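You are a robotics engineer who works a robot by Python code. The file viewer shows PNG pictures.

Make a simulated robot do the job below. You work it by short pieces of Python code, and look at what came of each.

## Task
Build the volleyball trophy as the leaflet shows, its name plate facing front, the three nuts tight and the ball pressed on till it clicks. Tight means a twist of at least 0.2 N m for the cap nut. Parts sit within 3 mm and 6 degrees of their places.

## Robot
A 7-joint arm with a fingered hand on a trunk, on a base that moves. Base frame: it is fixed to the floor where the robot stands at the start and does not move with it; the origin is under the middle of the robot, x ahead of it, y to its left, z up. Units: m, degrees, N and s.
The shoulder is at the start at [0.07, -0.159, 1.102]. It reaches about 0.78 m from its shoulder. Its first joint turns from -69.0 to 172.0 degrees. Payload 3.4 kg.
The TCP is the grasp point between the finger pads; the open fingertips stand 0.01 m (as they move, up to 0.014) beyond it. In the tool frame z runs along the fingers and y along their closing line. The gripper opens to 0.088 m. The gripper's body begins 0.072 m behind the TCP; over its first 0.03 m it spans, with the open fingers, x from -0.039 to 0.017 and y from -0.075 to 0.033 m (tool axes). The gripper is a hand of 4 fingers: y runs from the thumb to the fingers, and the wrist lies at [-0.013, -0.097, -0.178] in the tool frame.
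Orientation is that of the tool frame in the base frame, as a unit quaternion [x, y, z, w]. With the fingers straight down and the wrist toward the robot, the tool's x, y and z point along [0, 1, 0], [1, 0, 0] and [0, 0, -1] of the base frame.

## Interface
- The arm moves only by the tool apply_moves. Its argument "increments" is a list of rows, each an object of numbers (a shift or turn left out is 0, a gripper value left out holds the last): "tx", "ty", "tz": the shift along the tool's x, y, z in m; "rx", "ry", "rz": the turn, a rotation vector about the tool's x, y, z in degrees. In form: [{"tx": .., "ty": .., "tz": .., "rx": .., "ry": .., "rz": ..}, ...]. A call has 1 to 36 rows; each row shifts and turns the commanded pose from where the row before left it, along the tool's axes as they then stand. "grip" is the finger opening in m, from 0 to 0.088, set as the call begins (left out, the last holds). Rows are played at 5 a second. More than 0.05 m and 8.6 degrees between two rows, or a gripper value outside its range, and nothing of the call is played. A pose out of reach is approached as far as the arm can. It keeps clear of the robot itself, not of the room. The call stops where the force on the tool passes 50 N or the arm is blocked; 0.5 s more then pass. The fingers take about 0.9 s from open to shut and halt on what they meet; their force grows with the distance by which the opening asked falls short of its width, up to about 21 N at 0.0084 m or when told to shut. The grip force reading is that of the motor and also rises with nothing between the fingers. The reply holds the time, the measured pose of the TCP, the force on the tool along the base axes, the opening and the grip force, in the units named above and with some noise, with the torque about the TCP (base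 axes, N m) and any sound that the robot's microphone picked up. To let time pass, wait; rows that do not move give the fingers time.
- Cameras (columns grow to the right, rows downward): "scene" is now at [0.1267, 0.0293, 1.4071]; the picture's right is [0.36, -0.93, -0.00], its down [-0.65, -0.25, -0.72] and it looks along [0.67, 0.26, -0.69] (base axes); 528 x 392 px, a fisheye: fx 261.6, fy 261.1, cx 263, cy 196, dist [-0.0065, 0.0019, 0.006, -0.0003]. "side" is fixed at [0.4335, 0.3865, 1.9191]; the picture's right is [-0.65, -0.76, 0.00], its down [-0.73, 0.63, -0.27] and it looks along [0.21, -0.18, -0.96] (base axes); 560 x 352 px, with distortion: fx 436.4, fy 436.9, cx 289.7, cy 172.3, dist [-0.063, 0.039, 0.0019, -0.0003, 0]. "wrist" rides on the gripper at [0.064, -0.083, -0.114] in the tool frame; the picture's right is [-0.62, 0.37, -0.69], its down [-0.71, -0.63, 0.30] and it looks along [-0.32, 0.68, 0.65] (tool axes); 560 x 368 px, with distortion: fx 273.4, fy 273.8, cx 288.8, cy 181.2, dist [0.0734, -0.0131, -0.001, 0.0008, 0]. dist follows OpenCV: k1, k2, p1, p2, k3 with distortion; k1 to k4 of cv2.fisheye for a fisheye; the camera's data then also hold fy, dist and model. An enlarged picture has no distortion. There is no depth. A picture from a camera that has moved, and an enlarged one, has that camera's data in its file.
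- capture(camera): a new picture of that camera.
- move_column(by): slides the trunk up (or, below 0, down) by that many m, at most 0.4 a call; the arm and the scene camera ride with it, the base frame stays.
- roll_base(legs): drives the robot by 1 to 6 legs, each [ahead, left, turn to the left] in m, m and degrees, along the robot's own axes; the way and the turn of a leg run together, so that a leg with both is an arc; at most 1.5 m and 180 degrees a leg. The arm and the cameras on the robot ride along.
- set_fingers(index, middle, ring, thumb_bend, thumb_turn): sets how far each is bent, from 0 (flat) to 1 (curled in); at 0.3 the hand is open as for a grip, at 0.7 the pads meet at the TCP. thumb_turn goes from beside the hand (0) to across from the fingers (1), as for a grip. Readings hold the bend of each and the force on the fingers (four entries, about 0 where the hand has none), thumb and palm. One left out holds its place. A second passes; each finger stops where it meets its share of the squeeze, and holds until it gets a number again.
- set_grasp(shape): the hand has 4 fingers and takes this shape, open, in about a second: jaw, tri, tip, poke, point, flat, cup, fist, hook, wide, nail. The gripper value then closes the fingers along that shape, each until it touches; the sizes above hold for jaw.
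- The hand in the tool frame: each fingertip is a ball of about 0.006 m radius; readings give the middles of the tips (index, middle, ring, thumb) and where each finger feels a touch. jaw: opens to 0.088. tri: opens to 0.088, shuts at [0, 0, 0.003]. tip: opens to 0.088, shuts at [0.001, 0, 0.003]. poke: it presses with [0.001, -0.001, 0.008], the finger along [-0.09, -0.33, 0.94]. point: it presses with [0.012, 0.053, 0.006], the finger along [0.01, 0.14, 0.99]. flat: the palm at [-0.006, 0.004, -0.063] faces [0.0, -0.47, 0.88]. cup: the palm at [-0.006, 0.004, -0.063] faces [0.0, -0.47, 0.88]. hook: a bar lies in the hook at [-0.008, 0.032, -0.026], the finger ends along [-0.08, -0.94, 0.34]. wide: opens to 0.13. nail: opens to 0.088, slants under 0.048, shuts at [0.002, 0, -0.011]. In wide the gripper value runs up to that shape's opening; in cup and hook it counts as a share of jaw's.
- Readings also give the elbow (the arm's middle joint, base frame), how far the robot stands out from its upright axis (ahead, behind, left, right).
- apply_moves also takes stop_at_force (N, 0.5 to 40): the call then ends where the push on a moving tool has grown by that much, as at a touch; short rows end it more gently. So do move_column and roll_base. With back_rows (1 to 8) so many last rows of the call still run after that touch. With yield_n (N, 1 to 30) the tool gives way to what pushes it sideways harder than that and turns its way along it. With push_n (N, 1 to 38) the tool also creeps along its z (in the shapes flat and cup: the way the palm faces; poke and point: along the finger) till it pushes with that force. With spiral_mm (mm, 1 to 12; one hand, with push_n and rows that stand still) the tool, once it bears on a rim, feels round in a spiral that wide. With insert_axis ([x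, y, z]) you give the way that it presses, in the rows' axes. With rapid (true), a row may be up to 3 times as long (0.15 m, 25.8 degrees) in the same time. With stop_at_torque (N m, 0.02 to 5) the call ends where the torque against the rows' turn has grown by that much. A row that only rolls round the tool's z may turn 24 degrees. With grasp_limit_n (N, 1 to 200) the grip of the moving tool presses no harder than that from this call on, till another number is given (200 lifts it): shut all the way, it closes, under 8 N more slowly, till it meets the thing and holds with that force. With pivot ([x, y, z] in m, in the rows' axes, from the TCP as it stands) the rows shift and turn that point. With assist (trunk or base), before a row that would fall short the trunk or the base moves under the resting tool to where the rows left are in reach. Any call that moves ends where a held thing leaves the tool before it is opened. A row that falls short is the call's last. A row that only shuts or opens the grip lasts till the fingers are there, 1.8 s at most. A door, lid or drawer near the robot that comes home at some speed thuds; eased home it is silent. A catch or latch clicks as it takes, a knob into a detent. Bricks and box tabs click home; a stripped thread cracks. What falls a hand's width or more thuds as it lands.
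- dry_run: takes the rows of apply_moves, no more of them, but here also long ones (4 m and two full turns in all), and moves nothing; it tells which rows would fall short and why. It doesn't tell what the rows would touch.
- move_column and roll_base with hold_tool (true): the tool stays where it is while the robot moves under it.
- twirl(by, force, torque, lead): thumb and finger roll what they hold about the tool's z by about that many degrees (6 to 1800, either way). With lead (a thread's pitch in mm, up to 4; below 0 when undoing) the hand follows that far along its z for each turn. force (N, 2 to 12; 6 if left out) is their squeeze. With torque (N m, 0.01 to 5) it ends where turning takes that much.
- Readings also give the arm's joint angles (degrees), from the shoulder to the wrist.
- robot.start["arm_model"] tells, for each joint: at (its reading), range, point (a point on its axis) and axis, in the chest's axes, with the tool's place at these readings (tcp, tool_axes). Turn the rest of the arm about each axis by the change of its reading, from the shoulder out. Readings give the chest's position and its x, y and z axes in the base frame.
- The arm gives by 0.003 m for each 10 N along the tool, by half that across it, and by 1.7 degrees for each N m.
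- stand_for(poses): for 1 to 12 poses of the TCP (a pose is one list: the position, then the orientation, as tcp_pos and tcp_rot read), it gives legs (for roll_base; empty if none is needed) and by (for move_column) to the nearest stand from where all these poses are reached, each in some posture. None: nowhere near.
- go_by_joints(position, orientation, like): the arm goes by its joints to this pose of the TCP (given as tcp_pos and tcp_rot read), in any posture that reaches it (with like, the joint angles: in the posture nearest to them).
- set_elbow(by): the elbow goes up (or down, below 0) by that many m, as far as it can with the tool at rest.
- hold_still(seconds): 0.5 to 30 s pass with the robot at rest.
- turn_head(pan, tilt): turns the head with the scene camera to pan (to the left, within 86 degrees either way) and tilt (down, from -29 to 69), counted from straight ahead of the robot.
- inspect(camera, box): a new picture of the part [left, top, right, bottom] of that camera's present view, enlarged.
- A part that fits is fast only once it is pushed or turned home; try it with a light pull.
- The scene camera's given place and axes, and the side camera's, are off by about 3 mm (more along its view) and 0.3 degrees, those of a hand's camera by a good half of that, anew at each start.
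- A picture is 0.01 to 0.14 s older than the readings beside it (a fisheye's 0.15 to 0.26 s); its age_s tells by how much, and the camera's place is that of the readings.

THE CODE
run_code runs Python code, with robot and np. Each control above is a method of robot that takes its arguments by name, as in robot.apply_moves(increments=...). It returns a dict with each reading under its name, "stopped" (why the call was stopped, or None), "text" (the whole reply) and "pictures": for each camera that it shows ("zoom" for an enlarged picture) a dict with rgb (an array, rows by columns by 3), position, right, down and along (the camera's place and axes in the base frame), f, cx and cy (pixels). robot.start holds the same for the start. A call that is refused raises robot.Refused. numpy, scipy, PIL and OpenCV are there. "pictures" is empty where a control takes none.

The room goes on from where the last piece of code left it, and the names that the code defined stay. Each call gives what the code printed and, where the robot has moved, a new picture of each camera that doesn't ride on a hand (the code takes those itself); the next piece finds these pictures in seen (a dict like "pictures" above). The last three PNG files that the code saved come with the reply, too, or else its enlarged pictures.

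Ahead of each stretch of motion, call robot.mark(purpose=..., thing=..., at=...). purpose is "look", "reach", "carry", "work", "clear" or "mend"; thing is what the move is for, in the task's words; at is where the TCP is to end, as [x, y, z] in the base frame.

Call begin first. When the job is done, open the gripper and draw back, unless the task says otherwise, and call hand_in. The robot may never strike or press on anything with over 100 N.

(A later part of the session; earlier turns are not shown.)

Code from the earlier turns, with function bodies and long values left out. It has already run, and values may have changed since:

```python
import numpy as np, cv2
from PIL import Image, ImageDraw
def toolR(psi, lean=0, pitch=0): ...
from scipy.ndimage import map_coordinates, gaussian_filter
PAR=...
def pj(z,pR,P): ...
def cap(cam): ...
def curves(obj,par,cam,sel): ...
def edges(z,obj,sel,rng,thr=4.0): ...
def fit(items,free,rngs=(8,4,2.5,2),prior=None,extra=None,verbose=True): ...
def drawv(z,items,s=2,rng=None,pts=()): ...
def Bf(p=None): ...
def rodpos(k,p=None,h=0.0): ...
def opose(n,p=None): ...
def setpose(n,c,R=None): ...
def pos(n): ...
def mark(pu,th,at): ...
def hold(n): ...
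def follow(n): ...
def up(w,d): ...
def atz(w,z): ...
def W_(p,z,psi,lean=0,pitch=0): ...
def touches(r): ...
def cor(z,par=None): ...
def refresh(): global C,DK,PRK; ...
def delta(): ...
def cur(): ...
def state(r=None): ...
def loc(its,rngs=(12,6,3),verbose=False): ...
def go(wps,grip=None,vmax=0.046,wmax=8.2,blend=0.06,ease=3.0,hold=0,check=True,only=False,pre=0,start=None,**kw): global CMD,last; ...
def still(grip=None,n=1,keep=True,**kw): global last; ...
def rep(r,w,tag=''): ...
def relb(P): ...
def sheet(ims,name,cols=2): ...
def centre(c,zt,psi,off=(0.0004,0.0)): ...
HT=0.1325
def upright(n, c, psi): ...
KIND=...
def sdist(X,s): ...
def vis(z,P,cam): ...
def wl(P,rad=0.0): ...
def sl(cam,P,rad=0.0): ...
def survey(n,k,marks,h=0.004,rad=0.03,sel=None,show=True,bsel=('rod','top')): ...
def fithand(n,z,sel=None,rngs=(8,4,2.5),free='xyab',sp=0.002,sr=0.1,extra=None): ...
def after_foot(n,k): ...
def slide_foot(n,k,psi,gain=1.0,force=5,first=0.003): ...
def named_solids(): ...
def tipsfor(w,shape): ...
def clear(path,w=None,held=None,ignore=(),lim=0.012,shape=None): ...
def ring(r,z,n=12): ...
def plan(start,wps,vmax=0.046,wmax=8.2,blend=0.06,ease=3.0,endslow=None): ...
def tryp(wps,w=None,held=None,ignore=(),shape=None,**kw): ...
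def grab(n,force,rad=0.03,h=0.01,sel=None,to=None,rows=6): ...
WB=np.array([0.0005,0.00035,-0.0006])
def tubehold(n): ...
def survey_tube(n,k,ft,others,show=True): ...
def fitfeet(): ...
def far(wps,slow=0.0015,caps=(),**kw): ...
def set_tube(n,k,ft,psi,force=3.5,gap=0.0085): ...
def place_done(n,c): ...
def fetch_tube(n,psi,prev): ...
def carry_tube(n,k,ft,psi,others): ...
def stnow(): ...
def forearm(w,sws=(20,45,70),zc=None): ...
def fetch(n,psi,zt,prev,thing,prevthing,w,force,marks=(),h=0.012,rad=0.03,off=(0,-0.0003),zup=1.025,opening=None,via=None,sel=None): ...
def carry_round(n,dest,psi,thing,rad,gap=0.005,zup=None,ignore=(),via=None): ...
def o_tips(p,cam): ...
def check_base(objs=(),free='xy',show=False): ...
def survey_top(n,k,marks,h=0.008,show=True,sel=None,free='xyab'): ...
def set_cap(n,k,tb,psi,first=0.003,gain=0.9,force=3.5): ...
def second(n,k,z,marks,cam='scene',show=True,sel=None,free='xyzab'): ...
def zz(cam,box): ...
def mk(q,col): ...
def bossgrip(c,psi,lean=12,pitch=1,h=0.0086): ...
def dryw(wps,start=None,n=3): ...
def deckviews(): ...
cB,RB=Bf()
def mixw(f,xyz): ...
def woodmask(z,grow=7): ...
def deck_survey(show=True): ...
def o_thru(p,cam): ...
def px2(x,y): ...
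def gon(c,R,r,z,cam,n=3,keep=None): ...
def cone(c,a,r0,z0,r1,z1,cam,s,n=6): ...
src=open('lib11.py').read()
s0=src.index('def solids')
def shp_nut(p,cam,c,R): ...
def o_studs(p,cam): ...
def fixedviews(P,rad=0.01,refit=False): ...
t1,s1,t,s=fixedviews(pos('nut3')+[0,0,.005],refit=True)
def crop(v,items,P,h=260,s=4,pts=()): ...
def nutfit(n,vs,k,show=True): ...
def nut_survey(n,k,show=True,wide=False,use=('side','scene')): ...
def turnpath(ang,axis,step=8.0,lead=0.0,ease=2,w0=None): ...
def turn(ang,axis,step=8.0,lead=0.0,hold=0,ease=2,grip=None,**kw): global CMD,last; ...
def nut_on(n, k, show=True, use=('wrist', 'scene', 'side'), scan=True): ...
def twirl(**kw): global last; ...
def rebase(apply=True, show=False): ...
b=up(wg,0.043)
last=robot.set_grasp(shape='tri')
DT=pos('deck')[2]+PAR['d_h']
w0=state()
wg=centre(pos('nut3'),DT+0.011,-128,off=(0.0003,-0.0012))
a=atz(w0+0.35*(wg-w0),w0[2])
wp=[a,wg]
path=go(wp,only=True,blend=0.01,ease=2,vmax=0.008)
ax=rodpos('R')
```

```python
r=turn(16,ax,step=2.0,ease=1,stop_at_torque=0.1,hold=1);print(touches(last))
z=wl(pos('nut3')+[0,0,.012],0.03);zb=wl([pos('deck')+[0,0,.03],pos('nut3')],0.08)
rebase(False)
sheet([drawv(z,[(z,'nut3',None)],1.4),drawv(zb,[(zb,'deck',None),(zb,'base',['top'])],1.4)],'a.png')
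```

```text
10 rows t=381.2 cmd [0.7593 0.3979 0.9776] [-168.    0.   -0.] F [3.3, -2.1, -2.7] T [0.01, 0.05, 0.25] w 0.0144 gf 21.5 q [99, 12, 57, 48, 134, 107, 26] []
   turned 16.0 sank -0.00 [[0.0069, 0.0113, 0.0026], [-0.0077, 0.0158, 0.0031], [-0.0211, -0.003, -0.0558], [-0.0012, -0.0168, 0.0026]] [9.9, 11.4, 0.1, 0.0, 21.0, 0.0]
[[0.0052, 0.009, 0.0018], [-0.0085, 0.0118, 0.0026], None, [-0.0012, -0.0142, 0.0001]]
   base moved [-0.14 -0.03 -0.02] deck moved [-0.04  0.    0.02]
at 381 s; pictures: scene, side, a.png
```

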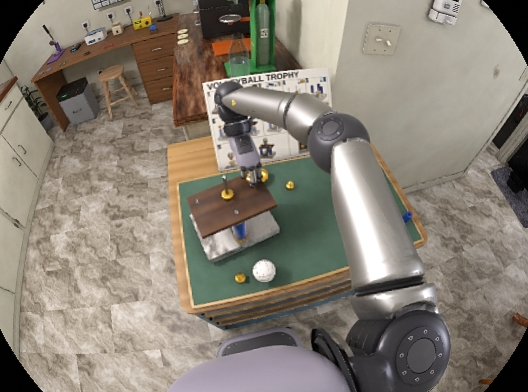

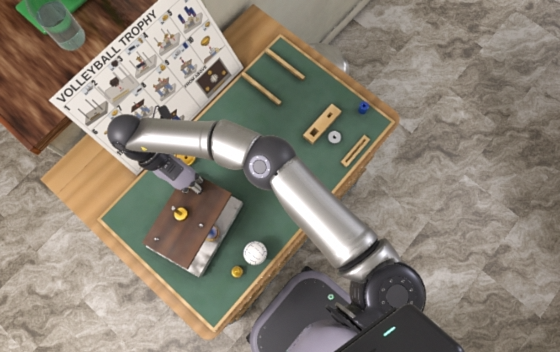

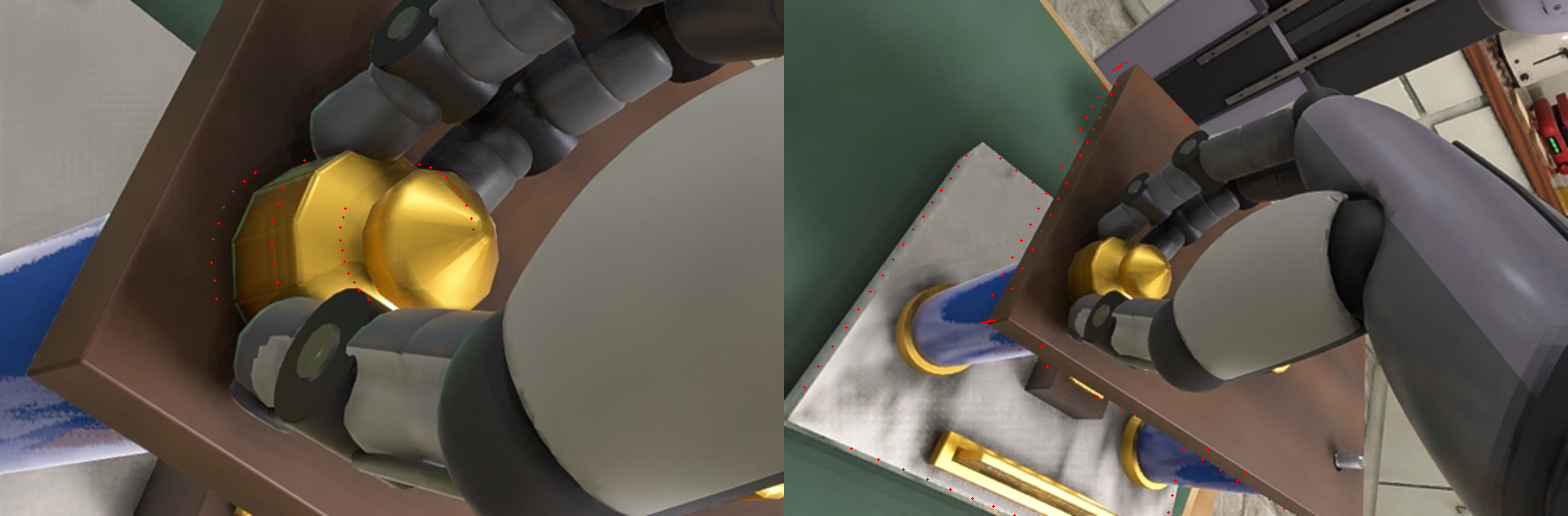

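```python
def nutyaw(n,k,show=True):
    z=wl(pos(n)+[0,0,.012],0.03);zb=wl([pos('deck')+[0,0,.03],pos(n)],0.08)
    pr={q:(v[0],v[1]*(3 if i<3 else 6)) for i,(q,v) in enumerate(PRK.items())}
    lm=[(zb,'deck',['top','boss','rod']),(zb,'base',['top']),(zb,'studs',None)]
    fit(lm,list(PRK),rngs=(16,8,4,2.5),prior=pr,verbose=False)
    fit(lm+[(z,n,['ring','low','bot'])],list(PRK),rngs=(10,5),prior=pr,verbose=False)
    best=[];sv=dict(PAR)
    for h in range(0,30,5):
        PAR.update(sv);PAR[n+'h']=np.radians(h);fit([(z,n,['top','bot','ring'])],[n+q for q in 'xyh'],rngs=(4,2.5),verbose=False)
        ok,m,nn=edges(z,n,['top','bot','ring'],4);pR=cor(z);P,_=curves(n,PAR,pR[0],['top','bot','ring']);e=((pj(z,pR,P)-m)*nn).sum(1)[ok];best.append((np.mean(np.minimum(np.abs(e),1.5)),np.degrees(PAR[n+'h'])%30))
    PAR.update(sv);PAR[n+'h']=np.radians(min(best)[1]);p,R=cur()
    print('   yaw %.1f'%min(best)[1],np.round(best,2).tolist(),'true-cmd',np.round(delta()*[1e3,1e3,1e3,57.3,57.3,57.3],2),'in tool',np.round(R.T@(pos(n)-p)*1e3,2))
    if show: sheet([drawv(z,[(z,n,None)],1.4),drawv(zb,lm,1.4)],'a.png')
setpose('nut3',np.r_[rodpos('R')[:2],DT],np.eye(3))
nutyaw('nut3','R')
```

```text
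yaw 11.5 [[1.12, 27.49], [1.09, 14.17], [0.62, 11.45], [1.34, 15.43], [1.12, 24.98], [1.2, 2.51]] true-cmd [-0.39  2.74 -2.63  0.19  0.17  0.41] in tool [ 1.26 -1.6   9.6 ]
at 381 s; pictures: a.png
```

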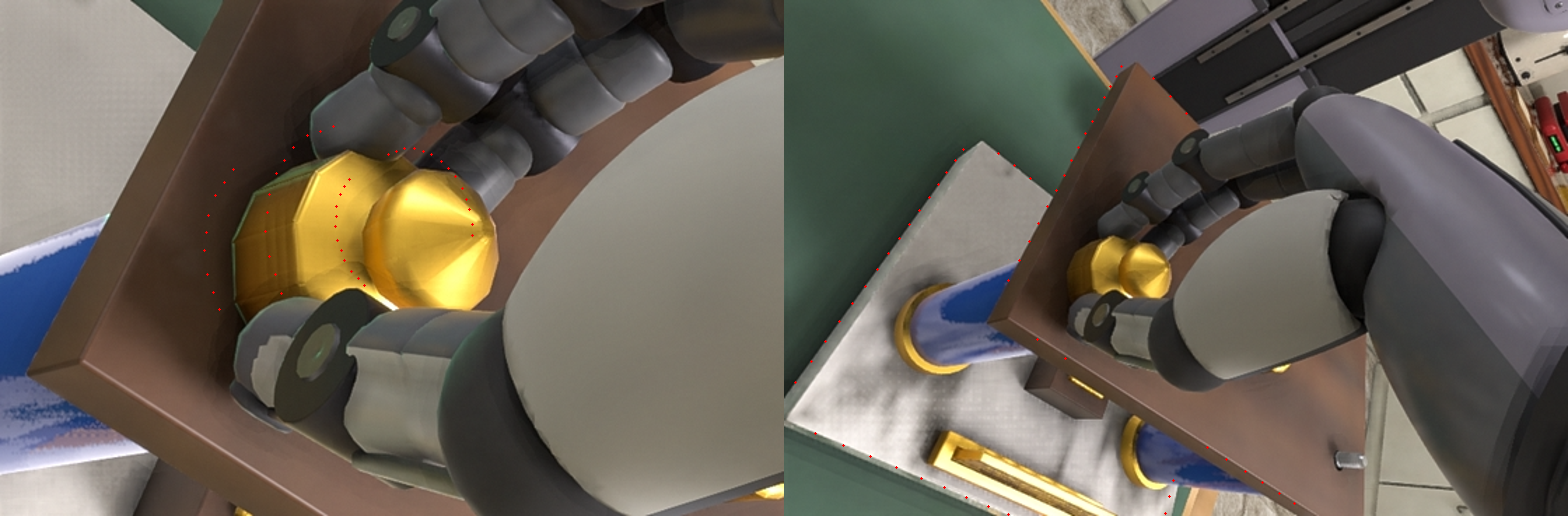

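```python
def nutyaw(n,k,show=True):
    z=wl(pos(n)+[0,0,.012],0.03);zb=wl([pos('deck')+[0,0,.03],pos(n)],0.08)
    pr={q:(v[0],v[1]*(3 if i<3 else 3)) for i,(q,v) in enumerate(PRK.items())}
    for q,v in PRK.items(): PAR[q]=v[0]
    # coarse: match the gold blob
    im=cv2.GaussianBlur(z['rgb'],(0,0),1).astype(int);g=np.linalg.norm(np.stack(np.gradient(im.astype(float),axis=(0,1))),axis=(0,3));g=cv2.GaussianBlur(np.sqrt(g),(0,0),1.5)
    best=[];pR=cor(z)
    for h in range(0,30,5):
        PAR[n+'h']=np.radians(h);P,T=curves(n,PAR,pR[0],None);P=P[(np.linalg.norm(T,axis=1)>.5)&vis(z,P,pR[0])];u=pj(z,pR,P)
        for dx in range(-36,37,2):
            for dy in range(-36,37,2): best.append((-map_coordinates(g,[u[:,1]+dy,u[:,0]+dx],order=0,mode='nearest').mean(),h,dx,dy))
    _,h,dx,dy=min(best);PAR[n+'h']=np.radians(h);D=np.linalg.norm(pos(n)-pR[0]);d=-(pR[1][:,0]*dx+pR[1][:,1]*dy)*D/z['f']
    for i in range(3): PAR[DK+str(i)]+=d[i]
    fit([(z,n,None)],list(PRK)+[n+'h'],rngs=(5,3),prior=PRK,verbose=False)
    lm=[(zb,'deck',['top','bot','v','boss','rod']),(zb,'base',['top']),(zb,'studs',None)]
    fit(lm+[(z,n,None)],list(PRK)+[n+'h'],rngs=(3,2),prior=pr,verbose=False);p,R=cur()
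    print('   yaw %.1f'%(np.degrees(PAR[n+'h'])%30),(h,dx,dy),'true-cmd',np.round(delta()*[1e3,1e3,1e3,57.3,57.3,57.3],2),'in tool',np.round(R.T@(pos(n)-p)*1e3,2))
    if show: sheet([drawv(z,[(z,n,None)],1.4),drawv(zb,lm,1.4)],'a.png')
nutyaw('nut3','R');print(last['tcp_pos'],C)
```

```text
yaw 21.1 (20, 16, 4) true-cmd [ 1.47 -1.37 -2.2   0.02  0.15  0.42] in tool [-3.19 -0.67 10.04]
[0.7607, 0.3957, 0.9767] [   0.7593    0.3979    0.9776 -167.9629    0.       -0.    ]
at 381 s; pictures: a.png
```

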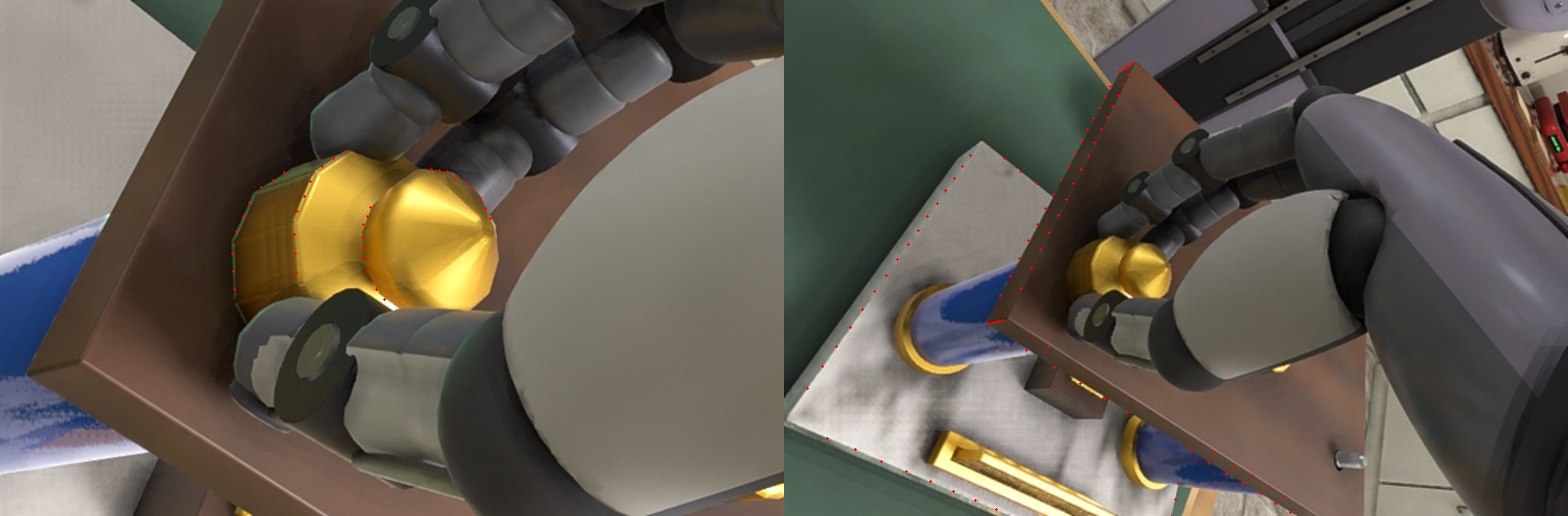

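```python
w0=state();ax=pos('nut3').copy();ax[:2]=w0[:2]+0.5*(pos('nut3')[:2]-w0[:2])
r=turn(14,ax,step=2.0,ease=1,stop_at_torque=0.1,hold=3);print(touches(last));print([l for l in r['text'].split('\n') if 'mean' in l or 'torque' in l])
nutyaw('nut3','R')
```

```text
11 rows t=383.5 cmd [0.7587 0.3979 0.9776] [-182.    0.    0.] F [3.0, -2.1, -1.6] T [0.02, 0.07, 0.26] w 0.0143 gf 20.8 q [99, 16, 58, 50, 138, 103, 38] ['mean force: [3.48, -1.75, -1.13]']
   turned 14.0 sank -0.00 [[0.0088, 0.011, 0.003], [-0.0057, 0.0153, 0.0035], [-0.0211, -0.003, -0.0558], [0.0017, -0.0171, 0.0033]] [10.5, 12.2, 0.1, 0.0, 21.2, 0.1]
[[0.0049, 0.0089, 0.002], [-0.0062, 0.0112, 0.0025], None, [0.0013, -0.014, 0.0022]]
['mean force: [3.48, -1.75, -1.13]', 'ft_torque: [0.02, 0.07, 0.26]']
   yaw 10.7 (10, 12, 0) true-cmd [ 1.07 -0.83 -2.21 -0.15  0.    0.25] in tool [-2.82 -0.81 10.02]
at 384 s; pictures: scene, side, a.png
```

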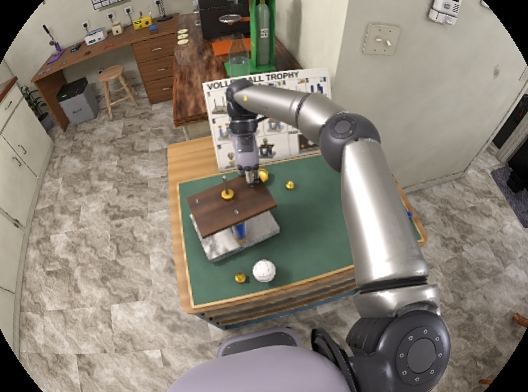

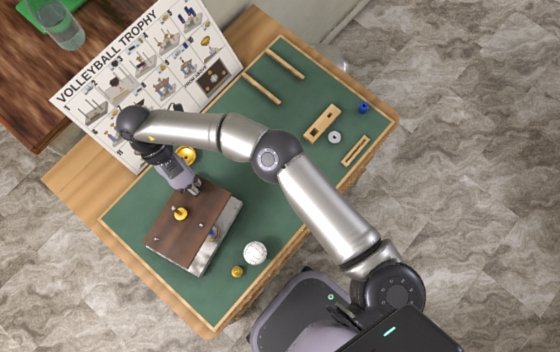

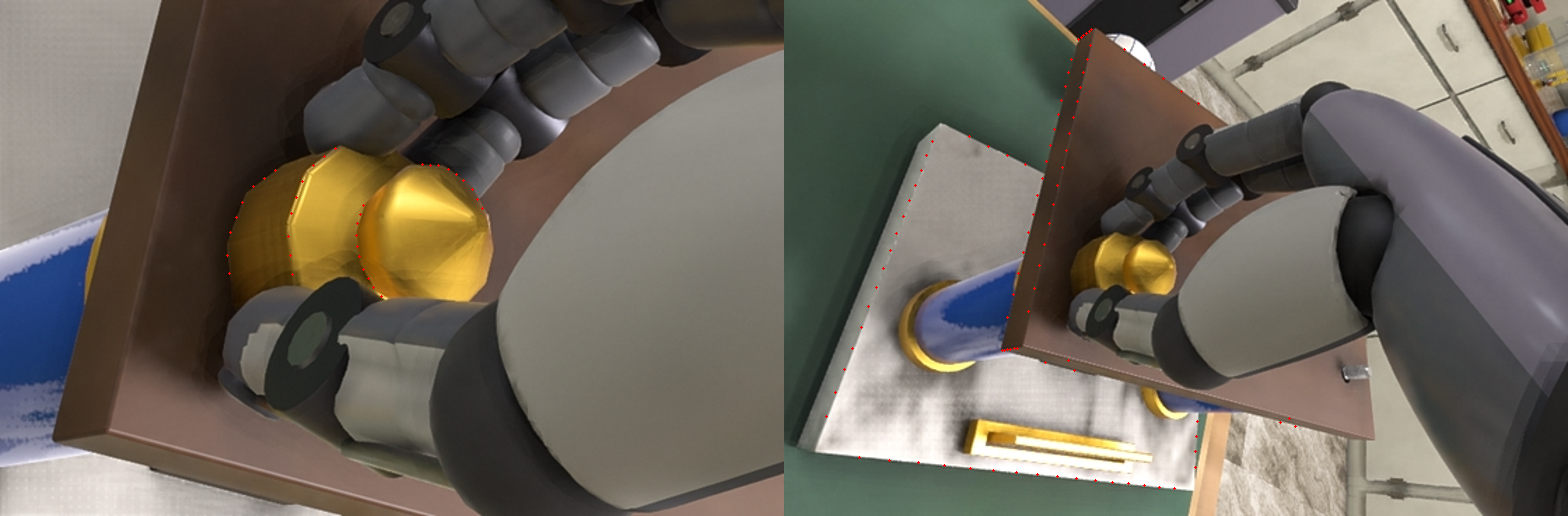

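```python
w0=state();ax=pos('nut3').copy();ax[:2]=w0[:2]+0.5*(pos('nut3')[:2]-w0[:2])
r=turn(22,ax,step=2.5,ease=1,stop_at_torque=0.09,hold=2);print(touches(last))
nutyaw('nut3','R')
```

```text
12 rows t=386.0 cmd [0.7579 0.398  0.9776] [-203.9    0.    -0.1] F [-8.7, 1.1, 1.6] T [0.07, 0.07, 0.06] w 0.0076 gf 20.4 q [100, 23, 59, 57, 145, 94, 56] ['mean force: [-8.41, 1.15, 1.91]']
   turned 22.0 sank 0.00 [[0.0063, 0.0077, 0.0029], [-0.0078, 0.0074, 0.0012], [-0.0211, -0.003, -0.0558], [0.0085, 0.0037, -0.0034]] [0.1, 8.4, 0.1, 0.1, 0.0, 0.0]
[None, [-0.0061, 0.0054, 0.0056], None, None]
   yaw 1.6 (0, 20, 32) true-cmd [-4.07 -3.4  -2.28  0.02 -0.16 -0.28] in tool [-7.55 -4.14  9.97]
at 386 s; pictures: scene, side, a.png
```

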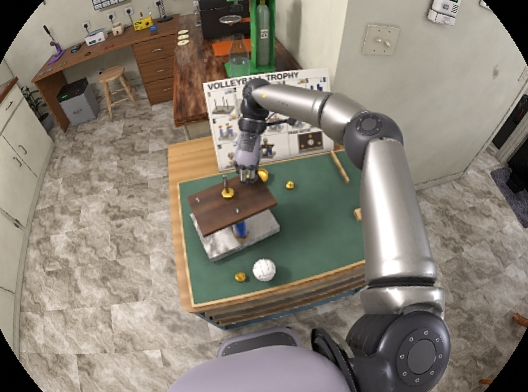

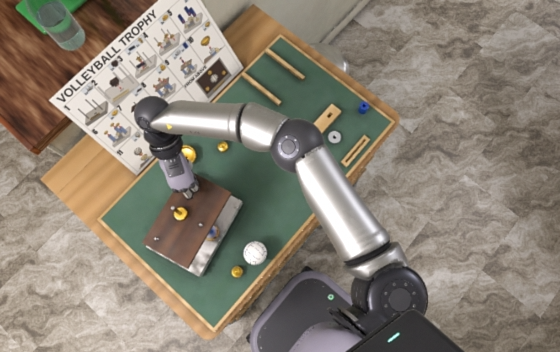

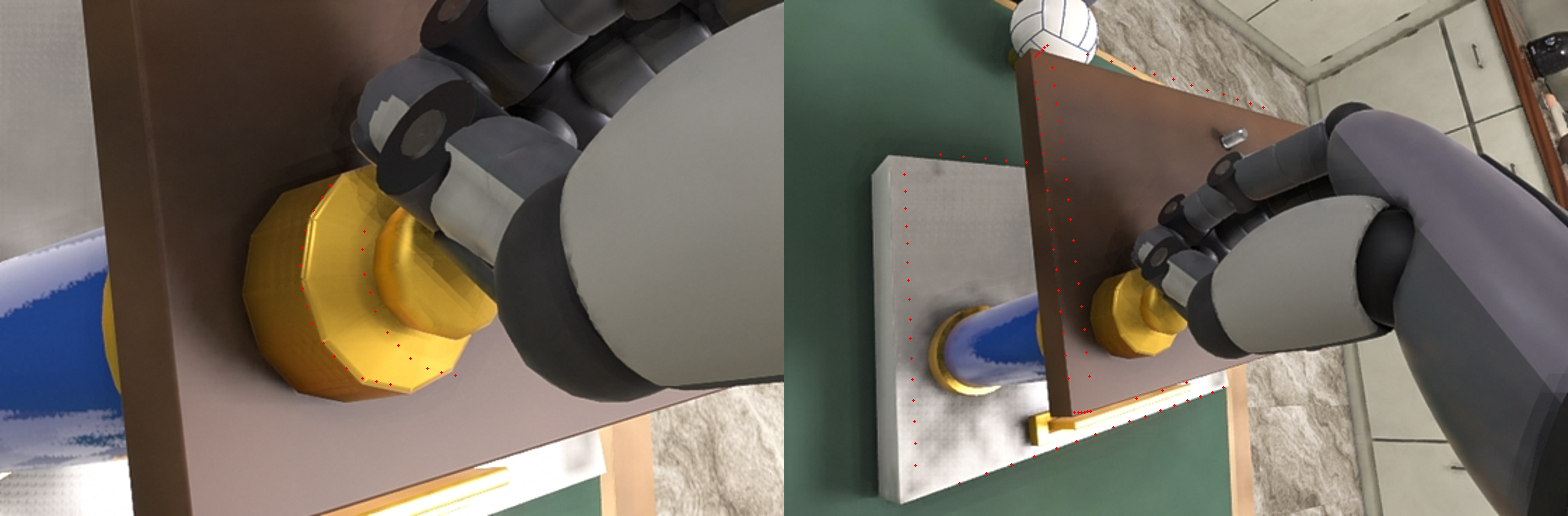

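```python
rebase(True);DT=pos('deck')[2]+PAR['d_h'];setpose('nut3',np.r_[rodpos('R')[:2],DT],np.eye(3));DONE=['nut3']
src3=src[s0:s1].replace("(p['n_r']-.0004,0,p['n_h']),(.008,0,.026)","(p['n_r']-.0012,0,p['n_h']-.0003),(.002,0,.022)");exec(src3)
_ns=named_solids if '_ns' not in globals() else _ns
def named_solids():
    out=_ns()
    for n in KIND['nut']: c,R=opose(n);out.append((n,('c',c,R,.0075,0,.029)))
    return out
refresh()
for ps in (-70,-40,-10,20):
    wg=centre(pos('nut2'),PAR['mz']+0.0098,ps,off=(0,-0.0003));print(ps);clear([up(wg,.08),wg],0.04,lim=0.03,shape='tip');forearm(wg)
```

```text
base moved [ 0.83 -0.18  0.52] deck moved [ 0.96 -0.13  0.58]
Traceback (most recent call last):
  File "code169", line 2, in <module>
    src3=src[s0:s1].replace("(p['n_r']-.0004,0,p['n_h']),(.008,0,.026)","(p['n_r']-.0012,0,p['n_h']-.0003),(.002,0,.022)");exec(src3)
         ~~~^^^^^^^
TypeError: slice indices must be integers or None or have an __index__ method
at 386 s; pictures: 2578_zoom.png
```

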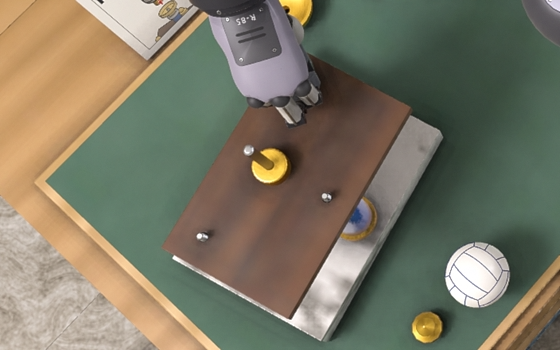

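```python
_ns=named_solids if '_ns' not in globals() else _ns
def named_solids():
    out=_ns()
    for n in KIND['nut']: c,R=opose(n);out.append((n,('c',c,R,.0075,0,.029)))
    return out
def attach():
    cB,RB=Bf()
    for k,ns in (('L',('foot3','tubeL','capL')),('R',('foot1','tube3','capM')),('B',('foot2','tube2','capR'))):
        for n in ns: PAR[n+'x'],PAR[n+'y']=map(float,rodpos(k)[:2])
    for n,k in ONROD.items(): PAR[n+'x'],PAR[n+'y']=map(float,rodpos(k)[:2])
    for n,a in (('plinth',PAR['pa']),('star',PAR['pa']),('plate',PAR['sa'])): PAR[n+'x'],PAR[n+'y']=map(float,(cB+RB@[a,0,0])[:2])
ONROD={'nut3':'R'};attach();refresh()
for ps in (-70,-40,-10,20):
    wg=centre(pos('nut2'),PAR['mz']+0.0098,ps,off=(0,-0.0003));print(ps);clear([up(wg,.08),wg],0.04,lim=0.03,shape='tip');forearm(wg)
```

```text
-70
   clearance: rodR-palm 10mm@1.0, capM-palm 8mm@1.0, tube3-palm 18mm@1.0, nut2-middle -0mm@1.0, nut3-palm -1mm@1.0, deck-palm -2mm@1.0 (1 rows)
   wrist dist 0.511 forearm ['20:nut3 -1', '45:nut3 -1', '70:nut3 -1']
-40
   clearance: rodR-camera 29mm@0.8, capM-camera 12mm@1.0, tube3-camera 15mm@1.0, nut2-middle -0mm@1.0, nut3-camera 20mm@0.8, deck-camera -2mm@0.8 (1 rows)
   wrist dist 0.472 forearm ['20:deck 11', '45:deck 11', '70:deck 11']
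-10
   clearance: rodR-camera 20mm@0.8, capM-camera 3mm@1.0, tube3-camera 6mm@1.0, nut2-middle -0mm@1.0, nut3-camera 10mm@0.8, deck-camera -5mm@0.8 (1 rows)
   wrist dist 0.455 forearm ['20:deck 45', '45:deck 45', '70:deck 45']
20
   clearance: nut2-middle -0mm@1.0, deck-camera 30mm@0.8 (1 rows)
   wrist dist 0.466 forearm ['20:deck 92', '45:deck 92', '70:deck 92']
at 386 s; pictures: scene, side
```

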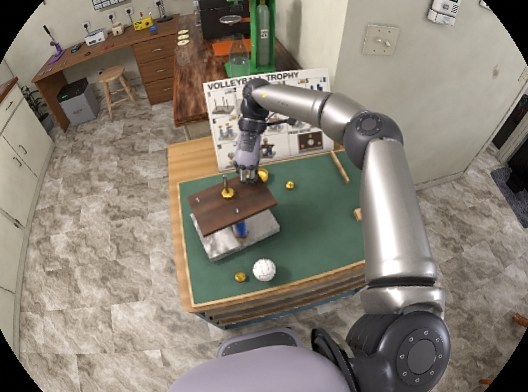

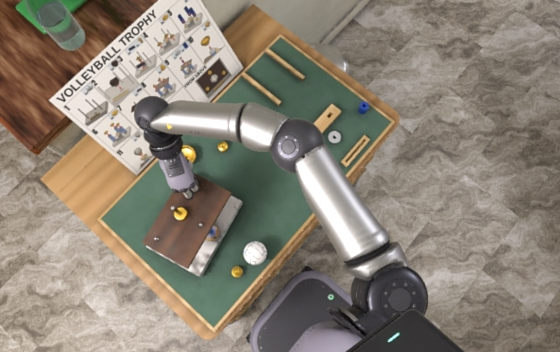

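```python
w0=C+np.r_[WB,0,0,0];wg=centre(pos('nut2'),PAR['mz']+0.0103,20,off=(0,-0.0003))
a=atz(w0,1.025);a[4:]=0;b=atz(w0+0.75*(wg-w0),1.02);b[:2]=wg[:2]+[0,0.01];c=atz(wg,0.93)
wp=[a,b,c];kw=dict(blend=[0.025,0.07],slow=0,caps=[(atz(w0,0.995),0.015)],ease=2.5,wmax=8.4)
path=far(wp,only=True,**kw);res=clear(path[2:],0.05,lim=0.03,shape='tri')
```

```text
31 every row is in reach
   clearance: rodR-thumb 21mm@0.0, capM-thumb 29mm@0.0, nut3-thumb 13mm@0.0, deck-middle 17mm@0.0, boss-middle 25mm@0.0, deckrod-middle 23mm@0.0 (29 rows)
at 386 s; pictures: scene, side
```

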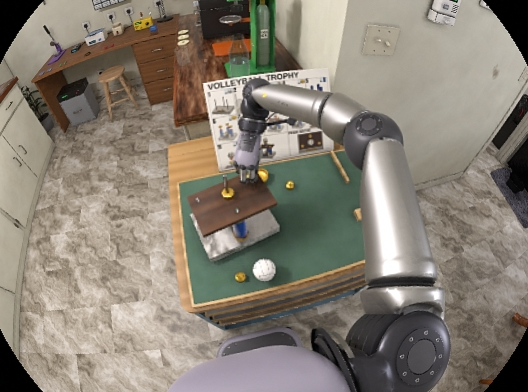

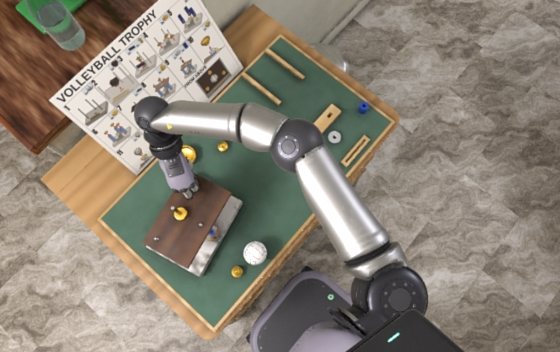

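```python
def shape(s):
    global last
    last=robot.set_grasp(shape=s);refresh();rep(last,C,s)
def ok(r):
    if r['stopped']: raise Exception('stopped: '+str(r['stopped']))
    return r
mark('clear','cap nut',a);mark('reach','second cap nut',wg)
ok(far(wp,grip=0.05,pre=2,**kw))
shape('tip')
z=wl(pos('nut2')+[0,0,.014],0.03);zb=wl([pos('nut2'),pos('cup')],0.04)
loc([(z,'nut2',None),(zb,'cup',['top','inner'])],rngs=(12,6,3))
ok(far([wg],grip=0.038,slow=0.002,hold=1,ease=2))
z=wl(pos('nut2')+[0,0,.014],0.03);loc([(z,'nut2',None)],rngs=(16,8,4))
print(np.round(toolR(wg[3]).T@(state()-wg)[:3]*1e3,2),last['fingertips'],last['finger forces'])
drawv(z,[(z,'nut2',None)],2).save('a.png')
```

```text
33 rows t=395.4 cmd [0.8352 0.2779 0.9306] [20.1  0.  -0. ] F [0.4, 0.5, -0.1] T [-0.01, 0.0, -0.02] w 0.0496 gf 0.1 q [121, 46, 27, 95, 79, 20, -133] []
tip t=396.3 cmd [0.8353 0.2778 0.9306] [20.1  0.  -0. ] F [-0.1, -0.2, 0.2] T [0.01, 0.02, 0.0] w 0.0781 gf 0.2 q [121, 46, 27, 95, 79, 20, -133] []
   true-cmd mm [ 0.97  0.04 -1.09] deg [ 0.01  0.01 -0.08]
8 rows t=398.5 cmd [0.835  0.2779 0.8236] [20. -0.  0.] F [0.6, 0.0, 0.1] T [0.01, 0.0, 0.0] w 0.0367 gf 0.2 q [97, 45, 39, 84, 52, 16, -114] []
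   true-cmd mm [ 1.2   1.32 -0.34] deg [ 0.    0.01 -0.  ]
[ 0.94  0.71 -0.79] [[0.0002, 0.0254, 0.0028], [-0.0073, -0.0027, -0.0403], [-0.0206, -0.0065, -0.0454], [-0.0001, -0.0255, 0.004]] [0.0, 0.0, 0.1, 0.1, 0.0, 0.0]
at 398 s; pictures: scene, side, a.png
```

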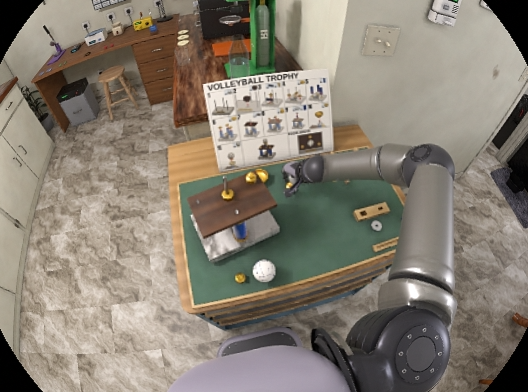

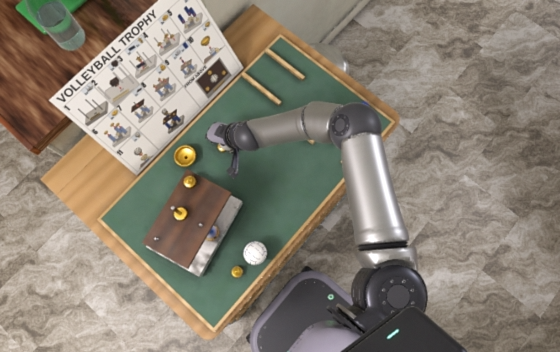

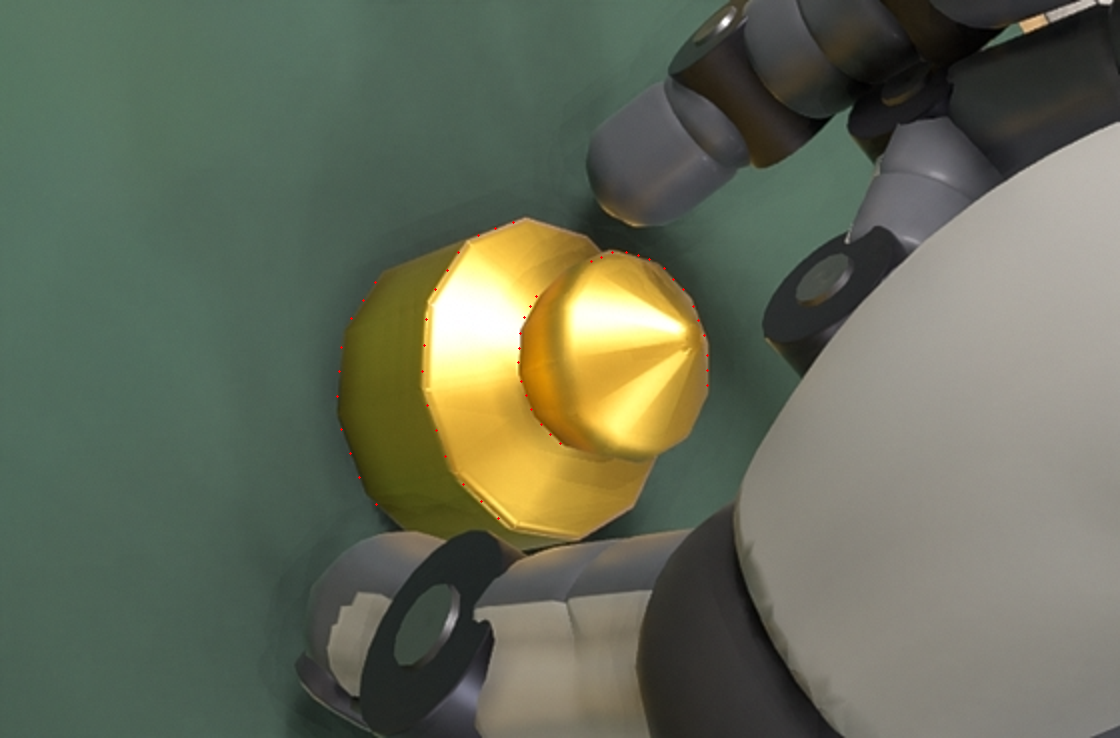

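```python
e=delta();r=go([up(wg,-0.0004)],grip=0,grasp_limit_n=7,ease=0,hold=6,check=False)
for i in range(6): PAR[DK+str(i)]=float(e[i])
print(last['fingertips'],touches(last),last['finger forces'])
z=wl(pos('nut2')+[0,0,.014],0.03);fithand('nut2',z,None,rngs=(14,8,4,2.5),free='xyabh');hold('nut2')
drawv(z,[(z,'nut2',None)],2).save('a.png')
rebase(True);attach()
```

```text
7 rows t=400.1 cmd [0.835  0.2768 0.8226] [20.  0. -0.] F [-0.1, -0.2, -0.4] T [0.02, 0.01, 0.0] w 0.0229 gf 6.5 q [96, 45, 39, 84, 52, 16, -114] ['mean force: [-0.13, 0.0, -0.11]']
[[-0.0004, 0.0178, 0.0019], [-0.0068, -0.0029, -0.0459], [-0.0216, -0.0061, -0.0509], [-0.0002, -0.017, 0.0029]] [[0.0007, 0.0145, 0.0035], None, None, [-0.0005, -0.0125, 0.002]] [5.6, 0.1, 0.1, 0.0, 5.5, 0.0]
   nut2 moved mm [1.08 0.88 0.  ] tilt [ 1.03  0.13 24.96] in tool mm [ 0.52  0.73 10.09] pts 46 res 0.44
   base moved [-0.03 -0.08 -0.05] deck moved [ 0.01  0.02 -0.02]
at 400 s; pictures: scene, side, a.png
```

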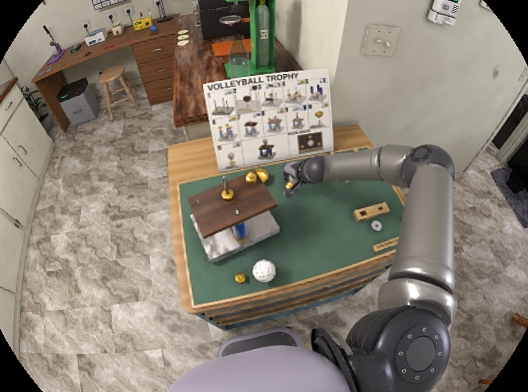

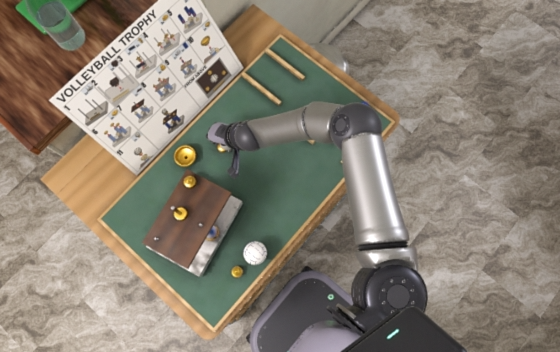

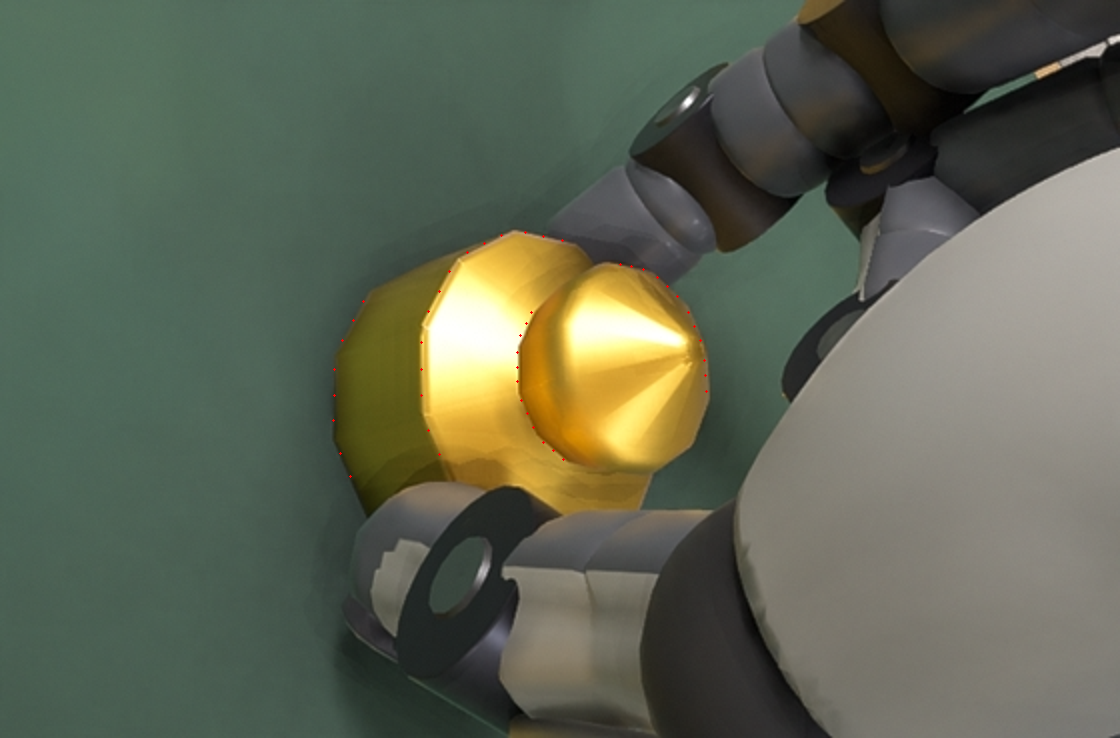

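```python
tip=rodpos('L',h=HT);wt=upright('nut2',tip,45);w0=state();print(wt)
wp=[up(w0,0.08),W_((.835,.31),1.03,24),W_((.79,.49),1.035,38),atz(wt,wt[2]+0.04),up(wt,0.004)];kw=dict(blend=[0.04,0.07,0.07,0.025],ease=4,vmax=0.042,slow=0.0015)
path=far(wp,only=True,**kw);res=clear(path,held=('nut2',ring(.0135,0)+ring(.0135,.012)),lim=0.04)
if all(v[0]>0.003 for v in res.values()):
    mark('carry','second cap nut',wt);ok(far(wp,hold=2,**kw))
    print(last['fingertips'],touches(last),last['finger forces'])
    vs=nut_survey('nut2','L',wide=True)
```

```text
[ 0.7085  0.5328  0.9866 45.     -0.9863  0.2231]
18 every row is in reach
   clearance: rodL-index 11mm@18.0, capL-thumb 25mm@18.0, tubeL-thumb 36mm@18.0, deck-thumb 15mm@18.0, deckrod-thumb 21mm@11.8, cup-index 39mm@0.0, nut3-thumb 36mm@9.2 (18 rows)
20 rows t=404.2 cmd [0.7077 0.5324 0.9907] [45.  -1.   0.2] F [-0.3, -0.2, -0.3] T [0.02, 0.0, 0.01] w 0.0228 gf 6.3 q [129, 17, 41, 112, 70, 24, -108] ['mean force: [0.19, 0.23, -0.28]']
[[0.0005, 0.0164, 0.0038], [-0.0069, -0.0022, -0.0492], [-0.0207, -0.0042, -0.0551], [0.0, -0.0175, 0.0021]] [[0.0007, 0.0141, 0.0038], None, None, [-0.001, -0.0128, 0.0018]] [5.4, 0.0, 0.0, 0.0, 5.4, 0.0]
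   true-cmd mm [ 0.62  0.9  -0.98] deg [ 0.   -0.    0.03]
   nut2 moved mm [0.1  0.05 0.  ] tilt [-0.23  0.8  51.91] in tool mm [ 0.49  0.84 10.09] pts 46 res 0.43
   true-cmd [ 0.76  0.94 -0.95] in tool [0.75 0.27 9.29] tilt [-0.31  0.57 51.89]
   nut - rod tip [-0.31  0.51  3.87] above deck 15.00 [46, 18, 0]
at 404 s; pictures: scene, side, a.png
```

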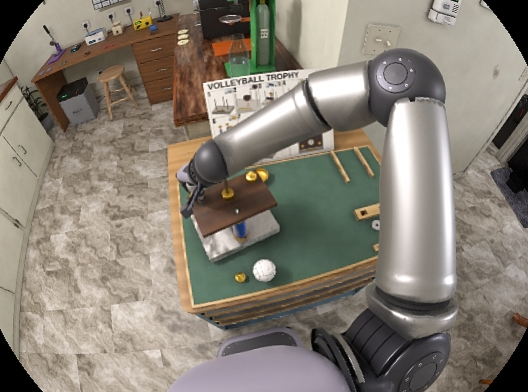

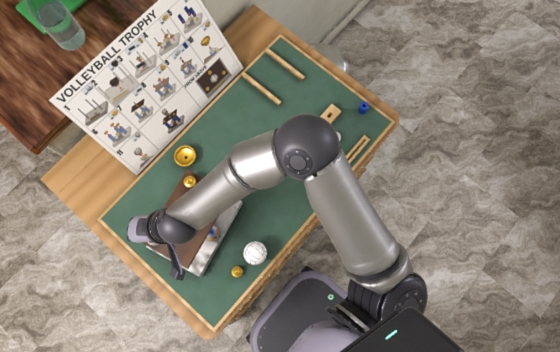

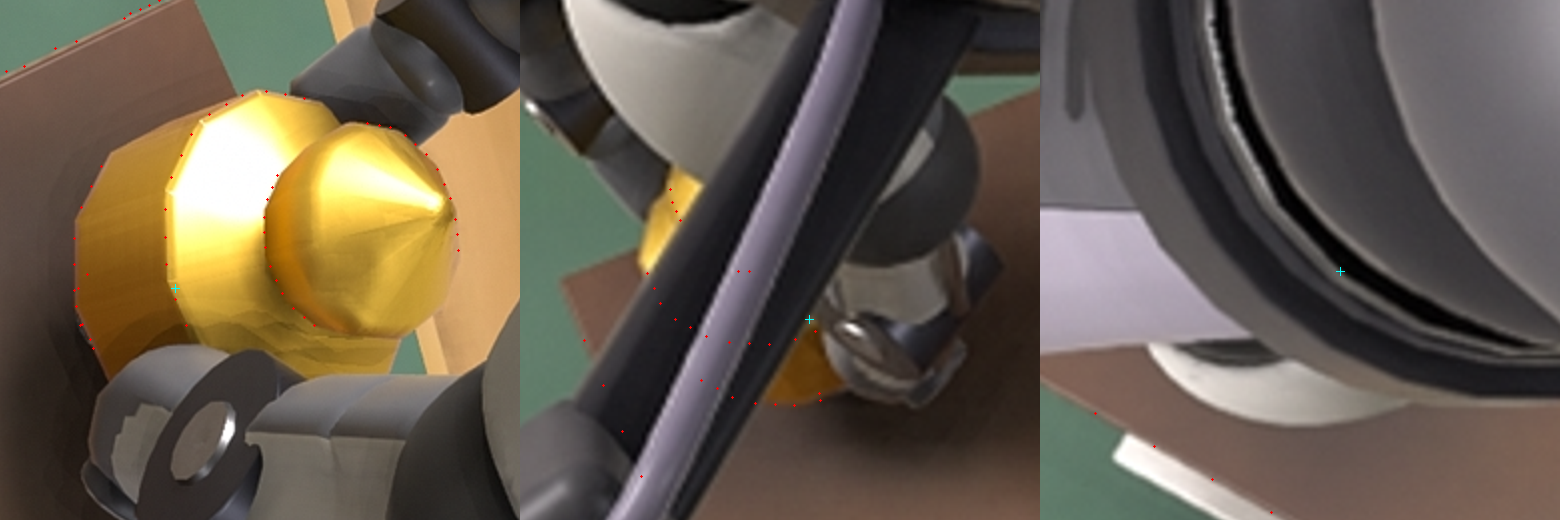

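```python
z=vs[0];zb=wl(pos('L' and 'nut2')+RB@[-.04,-.02,-.01],0.09);zc=wl(rodpos('B',h=.125),0.02)
lm=[(zb,'deck',['top','bot','v','boss','rod']),(z,'deck',['top','bot']),(zb,'studs',None),(zb,'base',['top']),(zc,'studs',None)]
loc(lm,rngs=(5,2.5),verbose=True);follow('nut2');fithand('nut2',z,None,free='xyabh');print(relb(pos('nut2')-tip))
sheet([drawv(zb,lm,1.4),drawv(z,lm+[(z,'nut2',None)],1.4),Image.fromarray(cap('wrist')['rgb']).resize((784,515)),drawv(zc,lm,1.4)],'a.png')
```

```text
wrist/deck:70,0.35 wrist/deck:15,0.21 wrist/studs:0,-1.00 wrist/base:18,0.29 wrist/studs:0,-1.00
e136_0=0.0007(0.08) e136_1=0.0011(0.04) e136_2=-0.0009(0.14) e136_3=-0.0003(0.51) e136_4=-0.0002(0.55) e136_5=-0.0002(0.46)
   true-cmd mm [ 0.65  1.09 -0.87] deg [-0.02 -0.01 -0.01]
   nut2 moved mm [-0.02 -0.01  0.  ] tilt [-0.3   0.58 51.83] in tool mm [0.76 0.25 9.29] pts 46 res 0.32
[-0.37  0.68  3.95]
at 404 s; pictures: a.png
```

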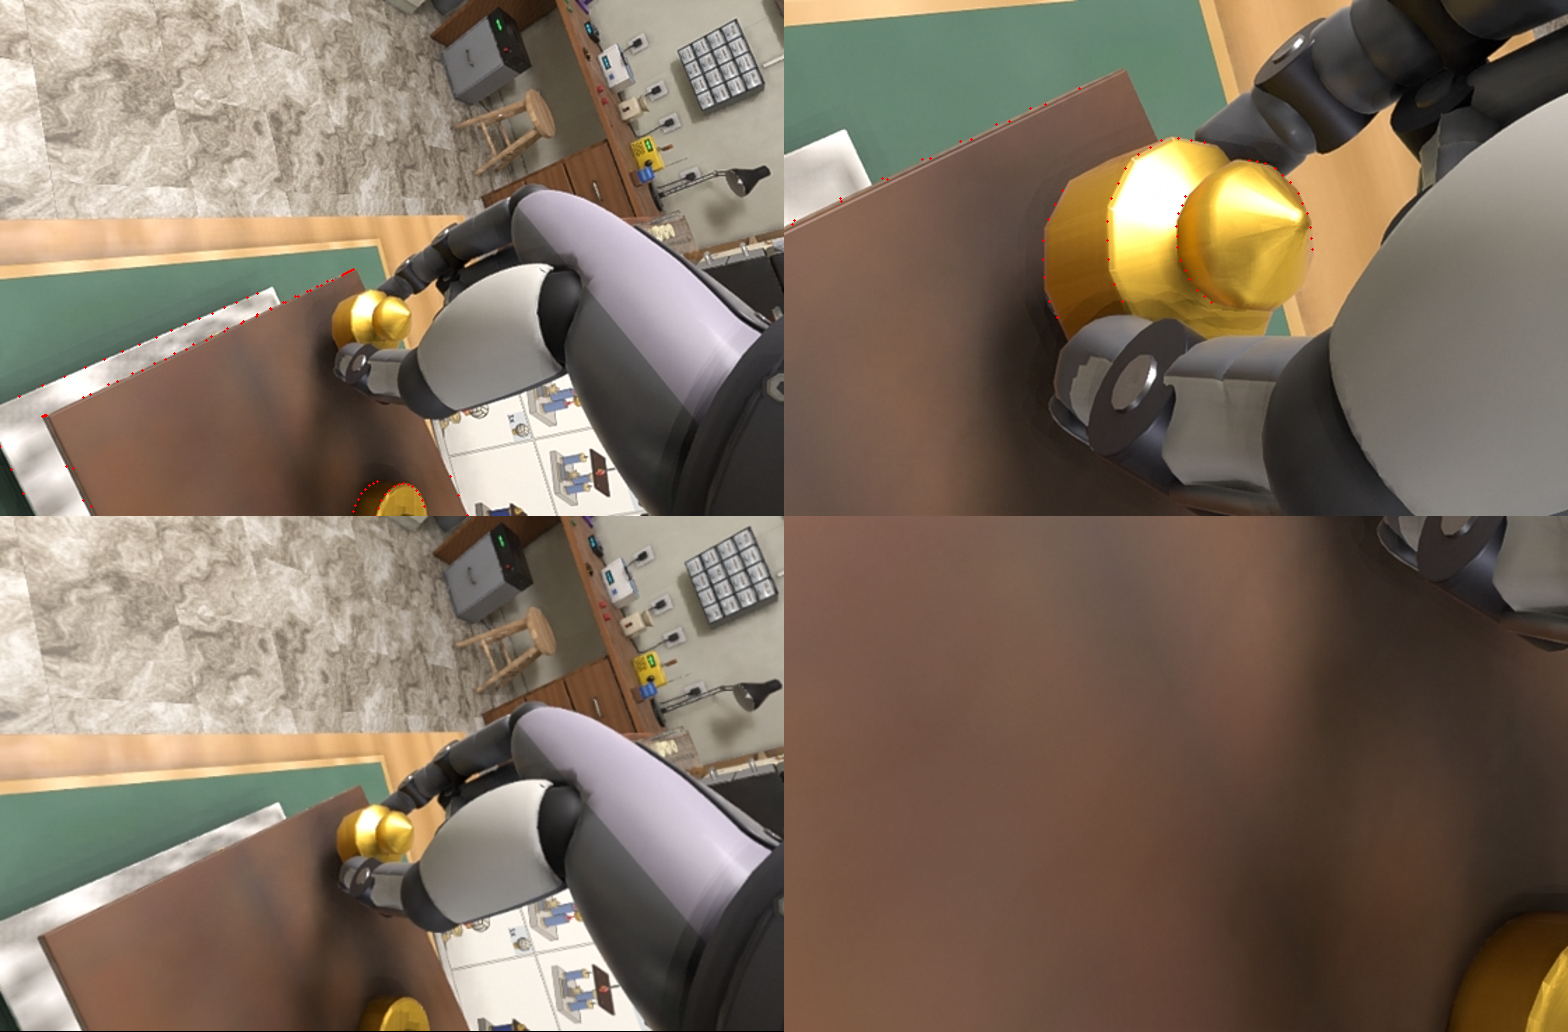

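```python
hold('nut2');w0=state();w1=w0.copy();w1[:3]+=RB@[0.0003,-0.00055,-0.002]
r=go([w1,up(w1,-0.0098)],vmax=0.0013,ease=0,blend=0.0002,stop_at_force=2.5,hold=2,check=False)
print(last['fingertips'],touches(last),last['finger forces'])
def wrist_nut(n,k,free='xyabh',show=True):
    tip=rodpos(k,h=HT);follow(n);z=wl(pos(n)+[0,0,.008],0.03);zb=wl([pos('deck'),pos(n)],0.1)
    lm=[(zb,'deck',['top','bot','v','boss','rod']),(z,'deck',['top','bot']),(zb,'studs',None),(zb,'base',['top'])]+[(zb,m,None) for m in DONE if 0]
    loc(lm,rngs=(8,4,2.5));follow(n);fithand(n,z,None,rngs=(12,6,3),free=free);hold(n)
    print('   nut - rod tip',relb(pos(n)-tip),'above deck %.2f'%((pos(n)[2]-DT)*1e3))
    if show: sheet([drawv(zb,lm,1.4),drawv(z,lm+[(z,n,None)],1.4)],'a.png')
wrist_nut('nut2','L')
```

```text
12 rows t=407.0 cmd [0.7086 0.5312 0.9796] [45.1 -1.1  0.2] F [0.3, -1.0, 0.1] T [0.03, -0.03, -0.02] w 0.0177 gf 7.1 q [127, 17, 41, 111, 66, 24, -105] ['mean force: [0.59, -1.35, -0.72]', "stopped in row 12: the force on the tool changed by as much as was asked; the commanded pose now lies on the row's line, as far along as the tool got"]
[[0.0007, 0.0143, 0.0031], [-0.0069, -0.0022, -0.0492], [-0.0207, -0.0042, -0.0551], [0.0013, -0.0127, 0.0015]] [[0.0016, 0.0128, 0.0029], None, None, [0.001, -0.0123, 0.0004]] [5.0, 0.1, 0.0, 0.0, 5.2, 0.0]
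   true-cmd mm [ 0.74  0.81 -1.23] deg [ 0.   -0.01 -0.02]
   nut2 moved mm [-0.23  1.13  0.  ] tilt [-0.28  0.44 62.47] in tool mm [1.72 0.89 9.27] pts 46 res 0.32
   nut - rod tip [ 0.21  0.13 -7.47] above deck 3.67
at 407 s; pictures: scene, side, a.png
```

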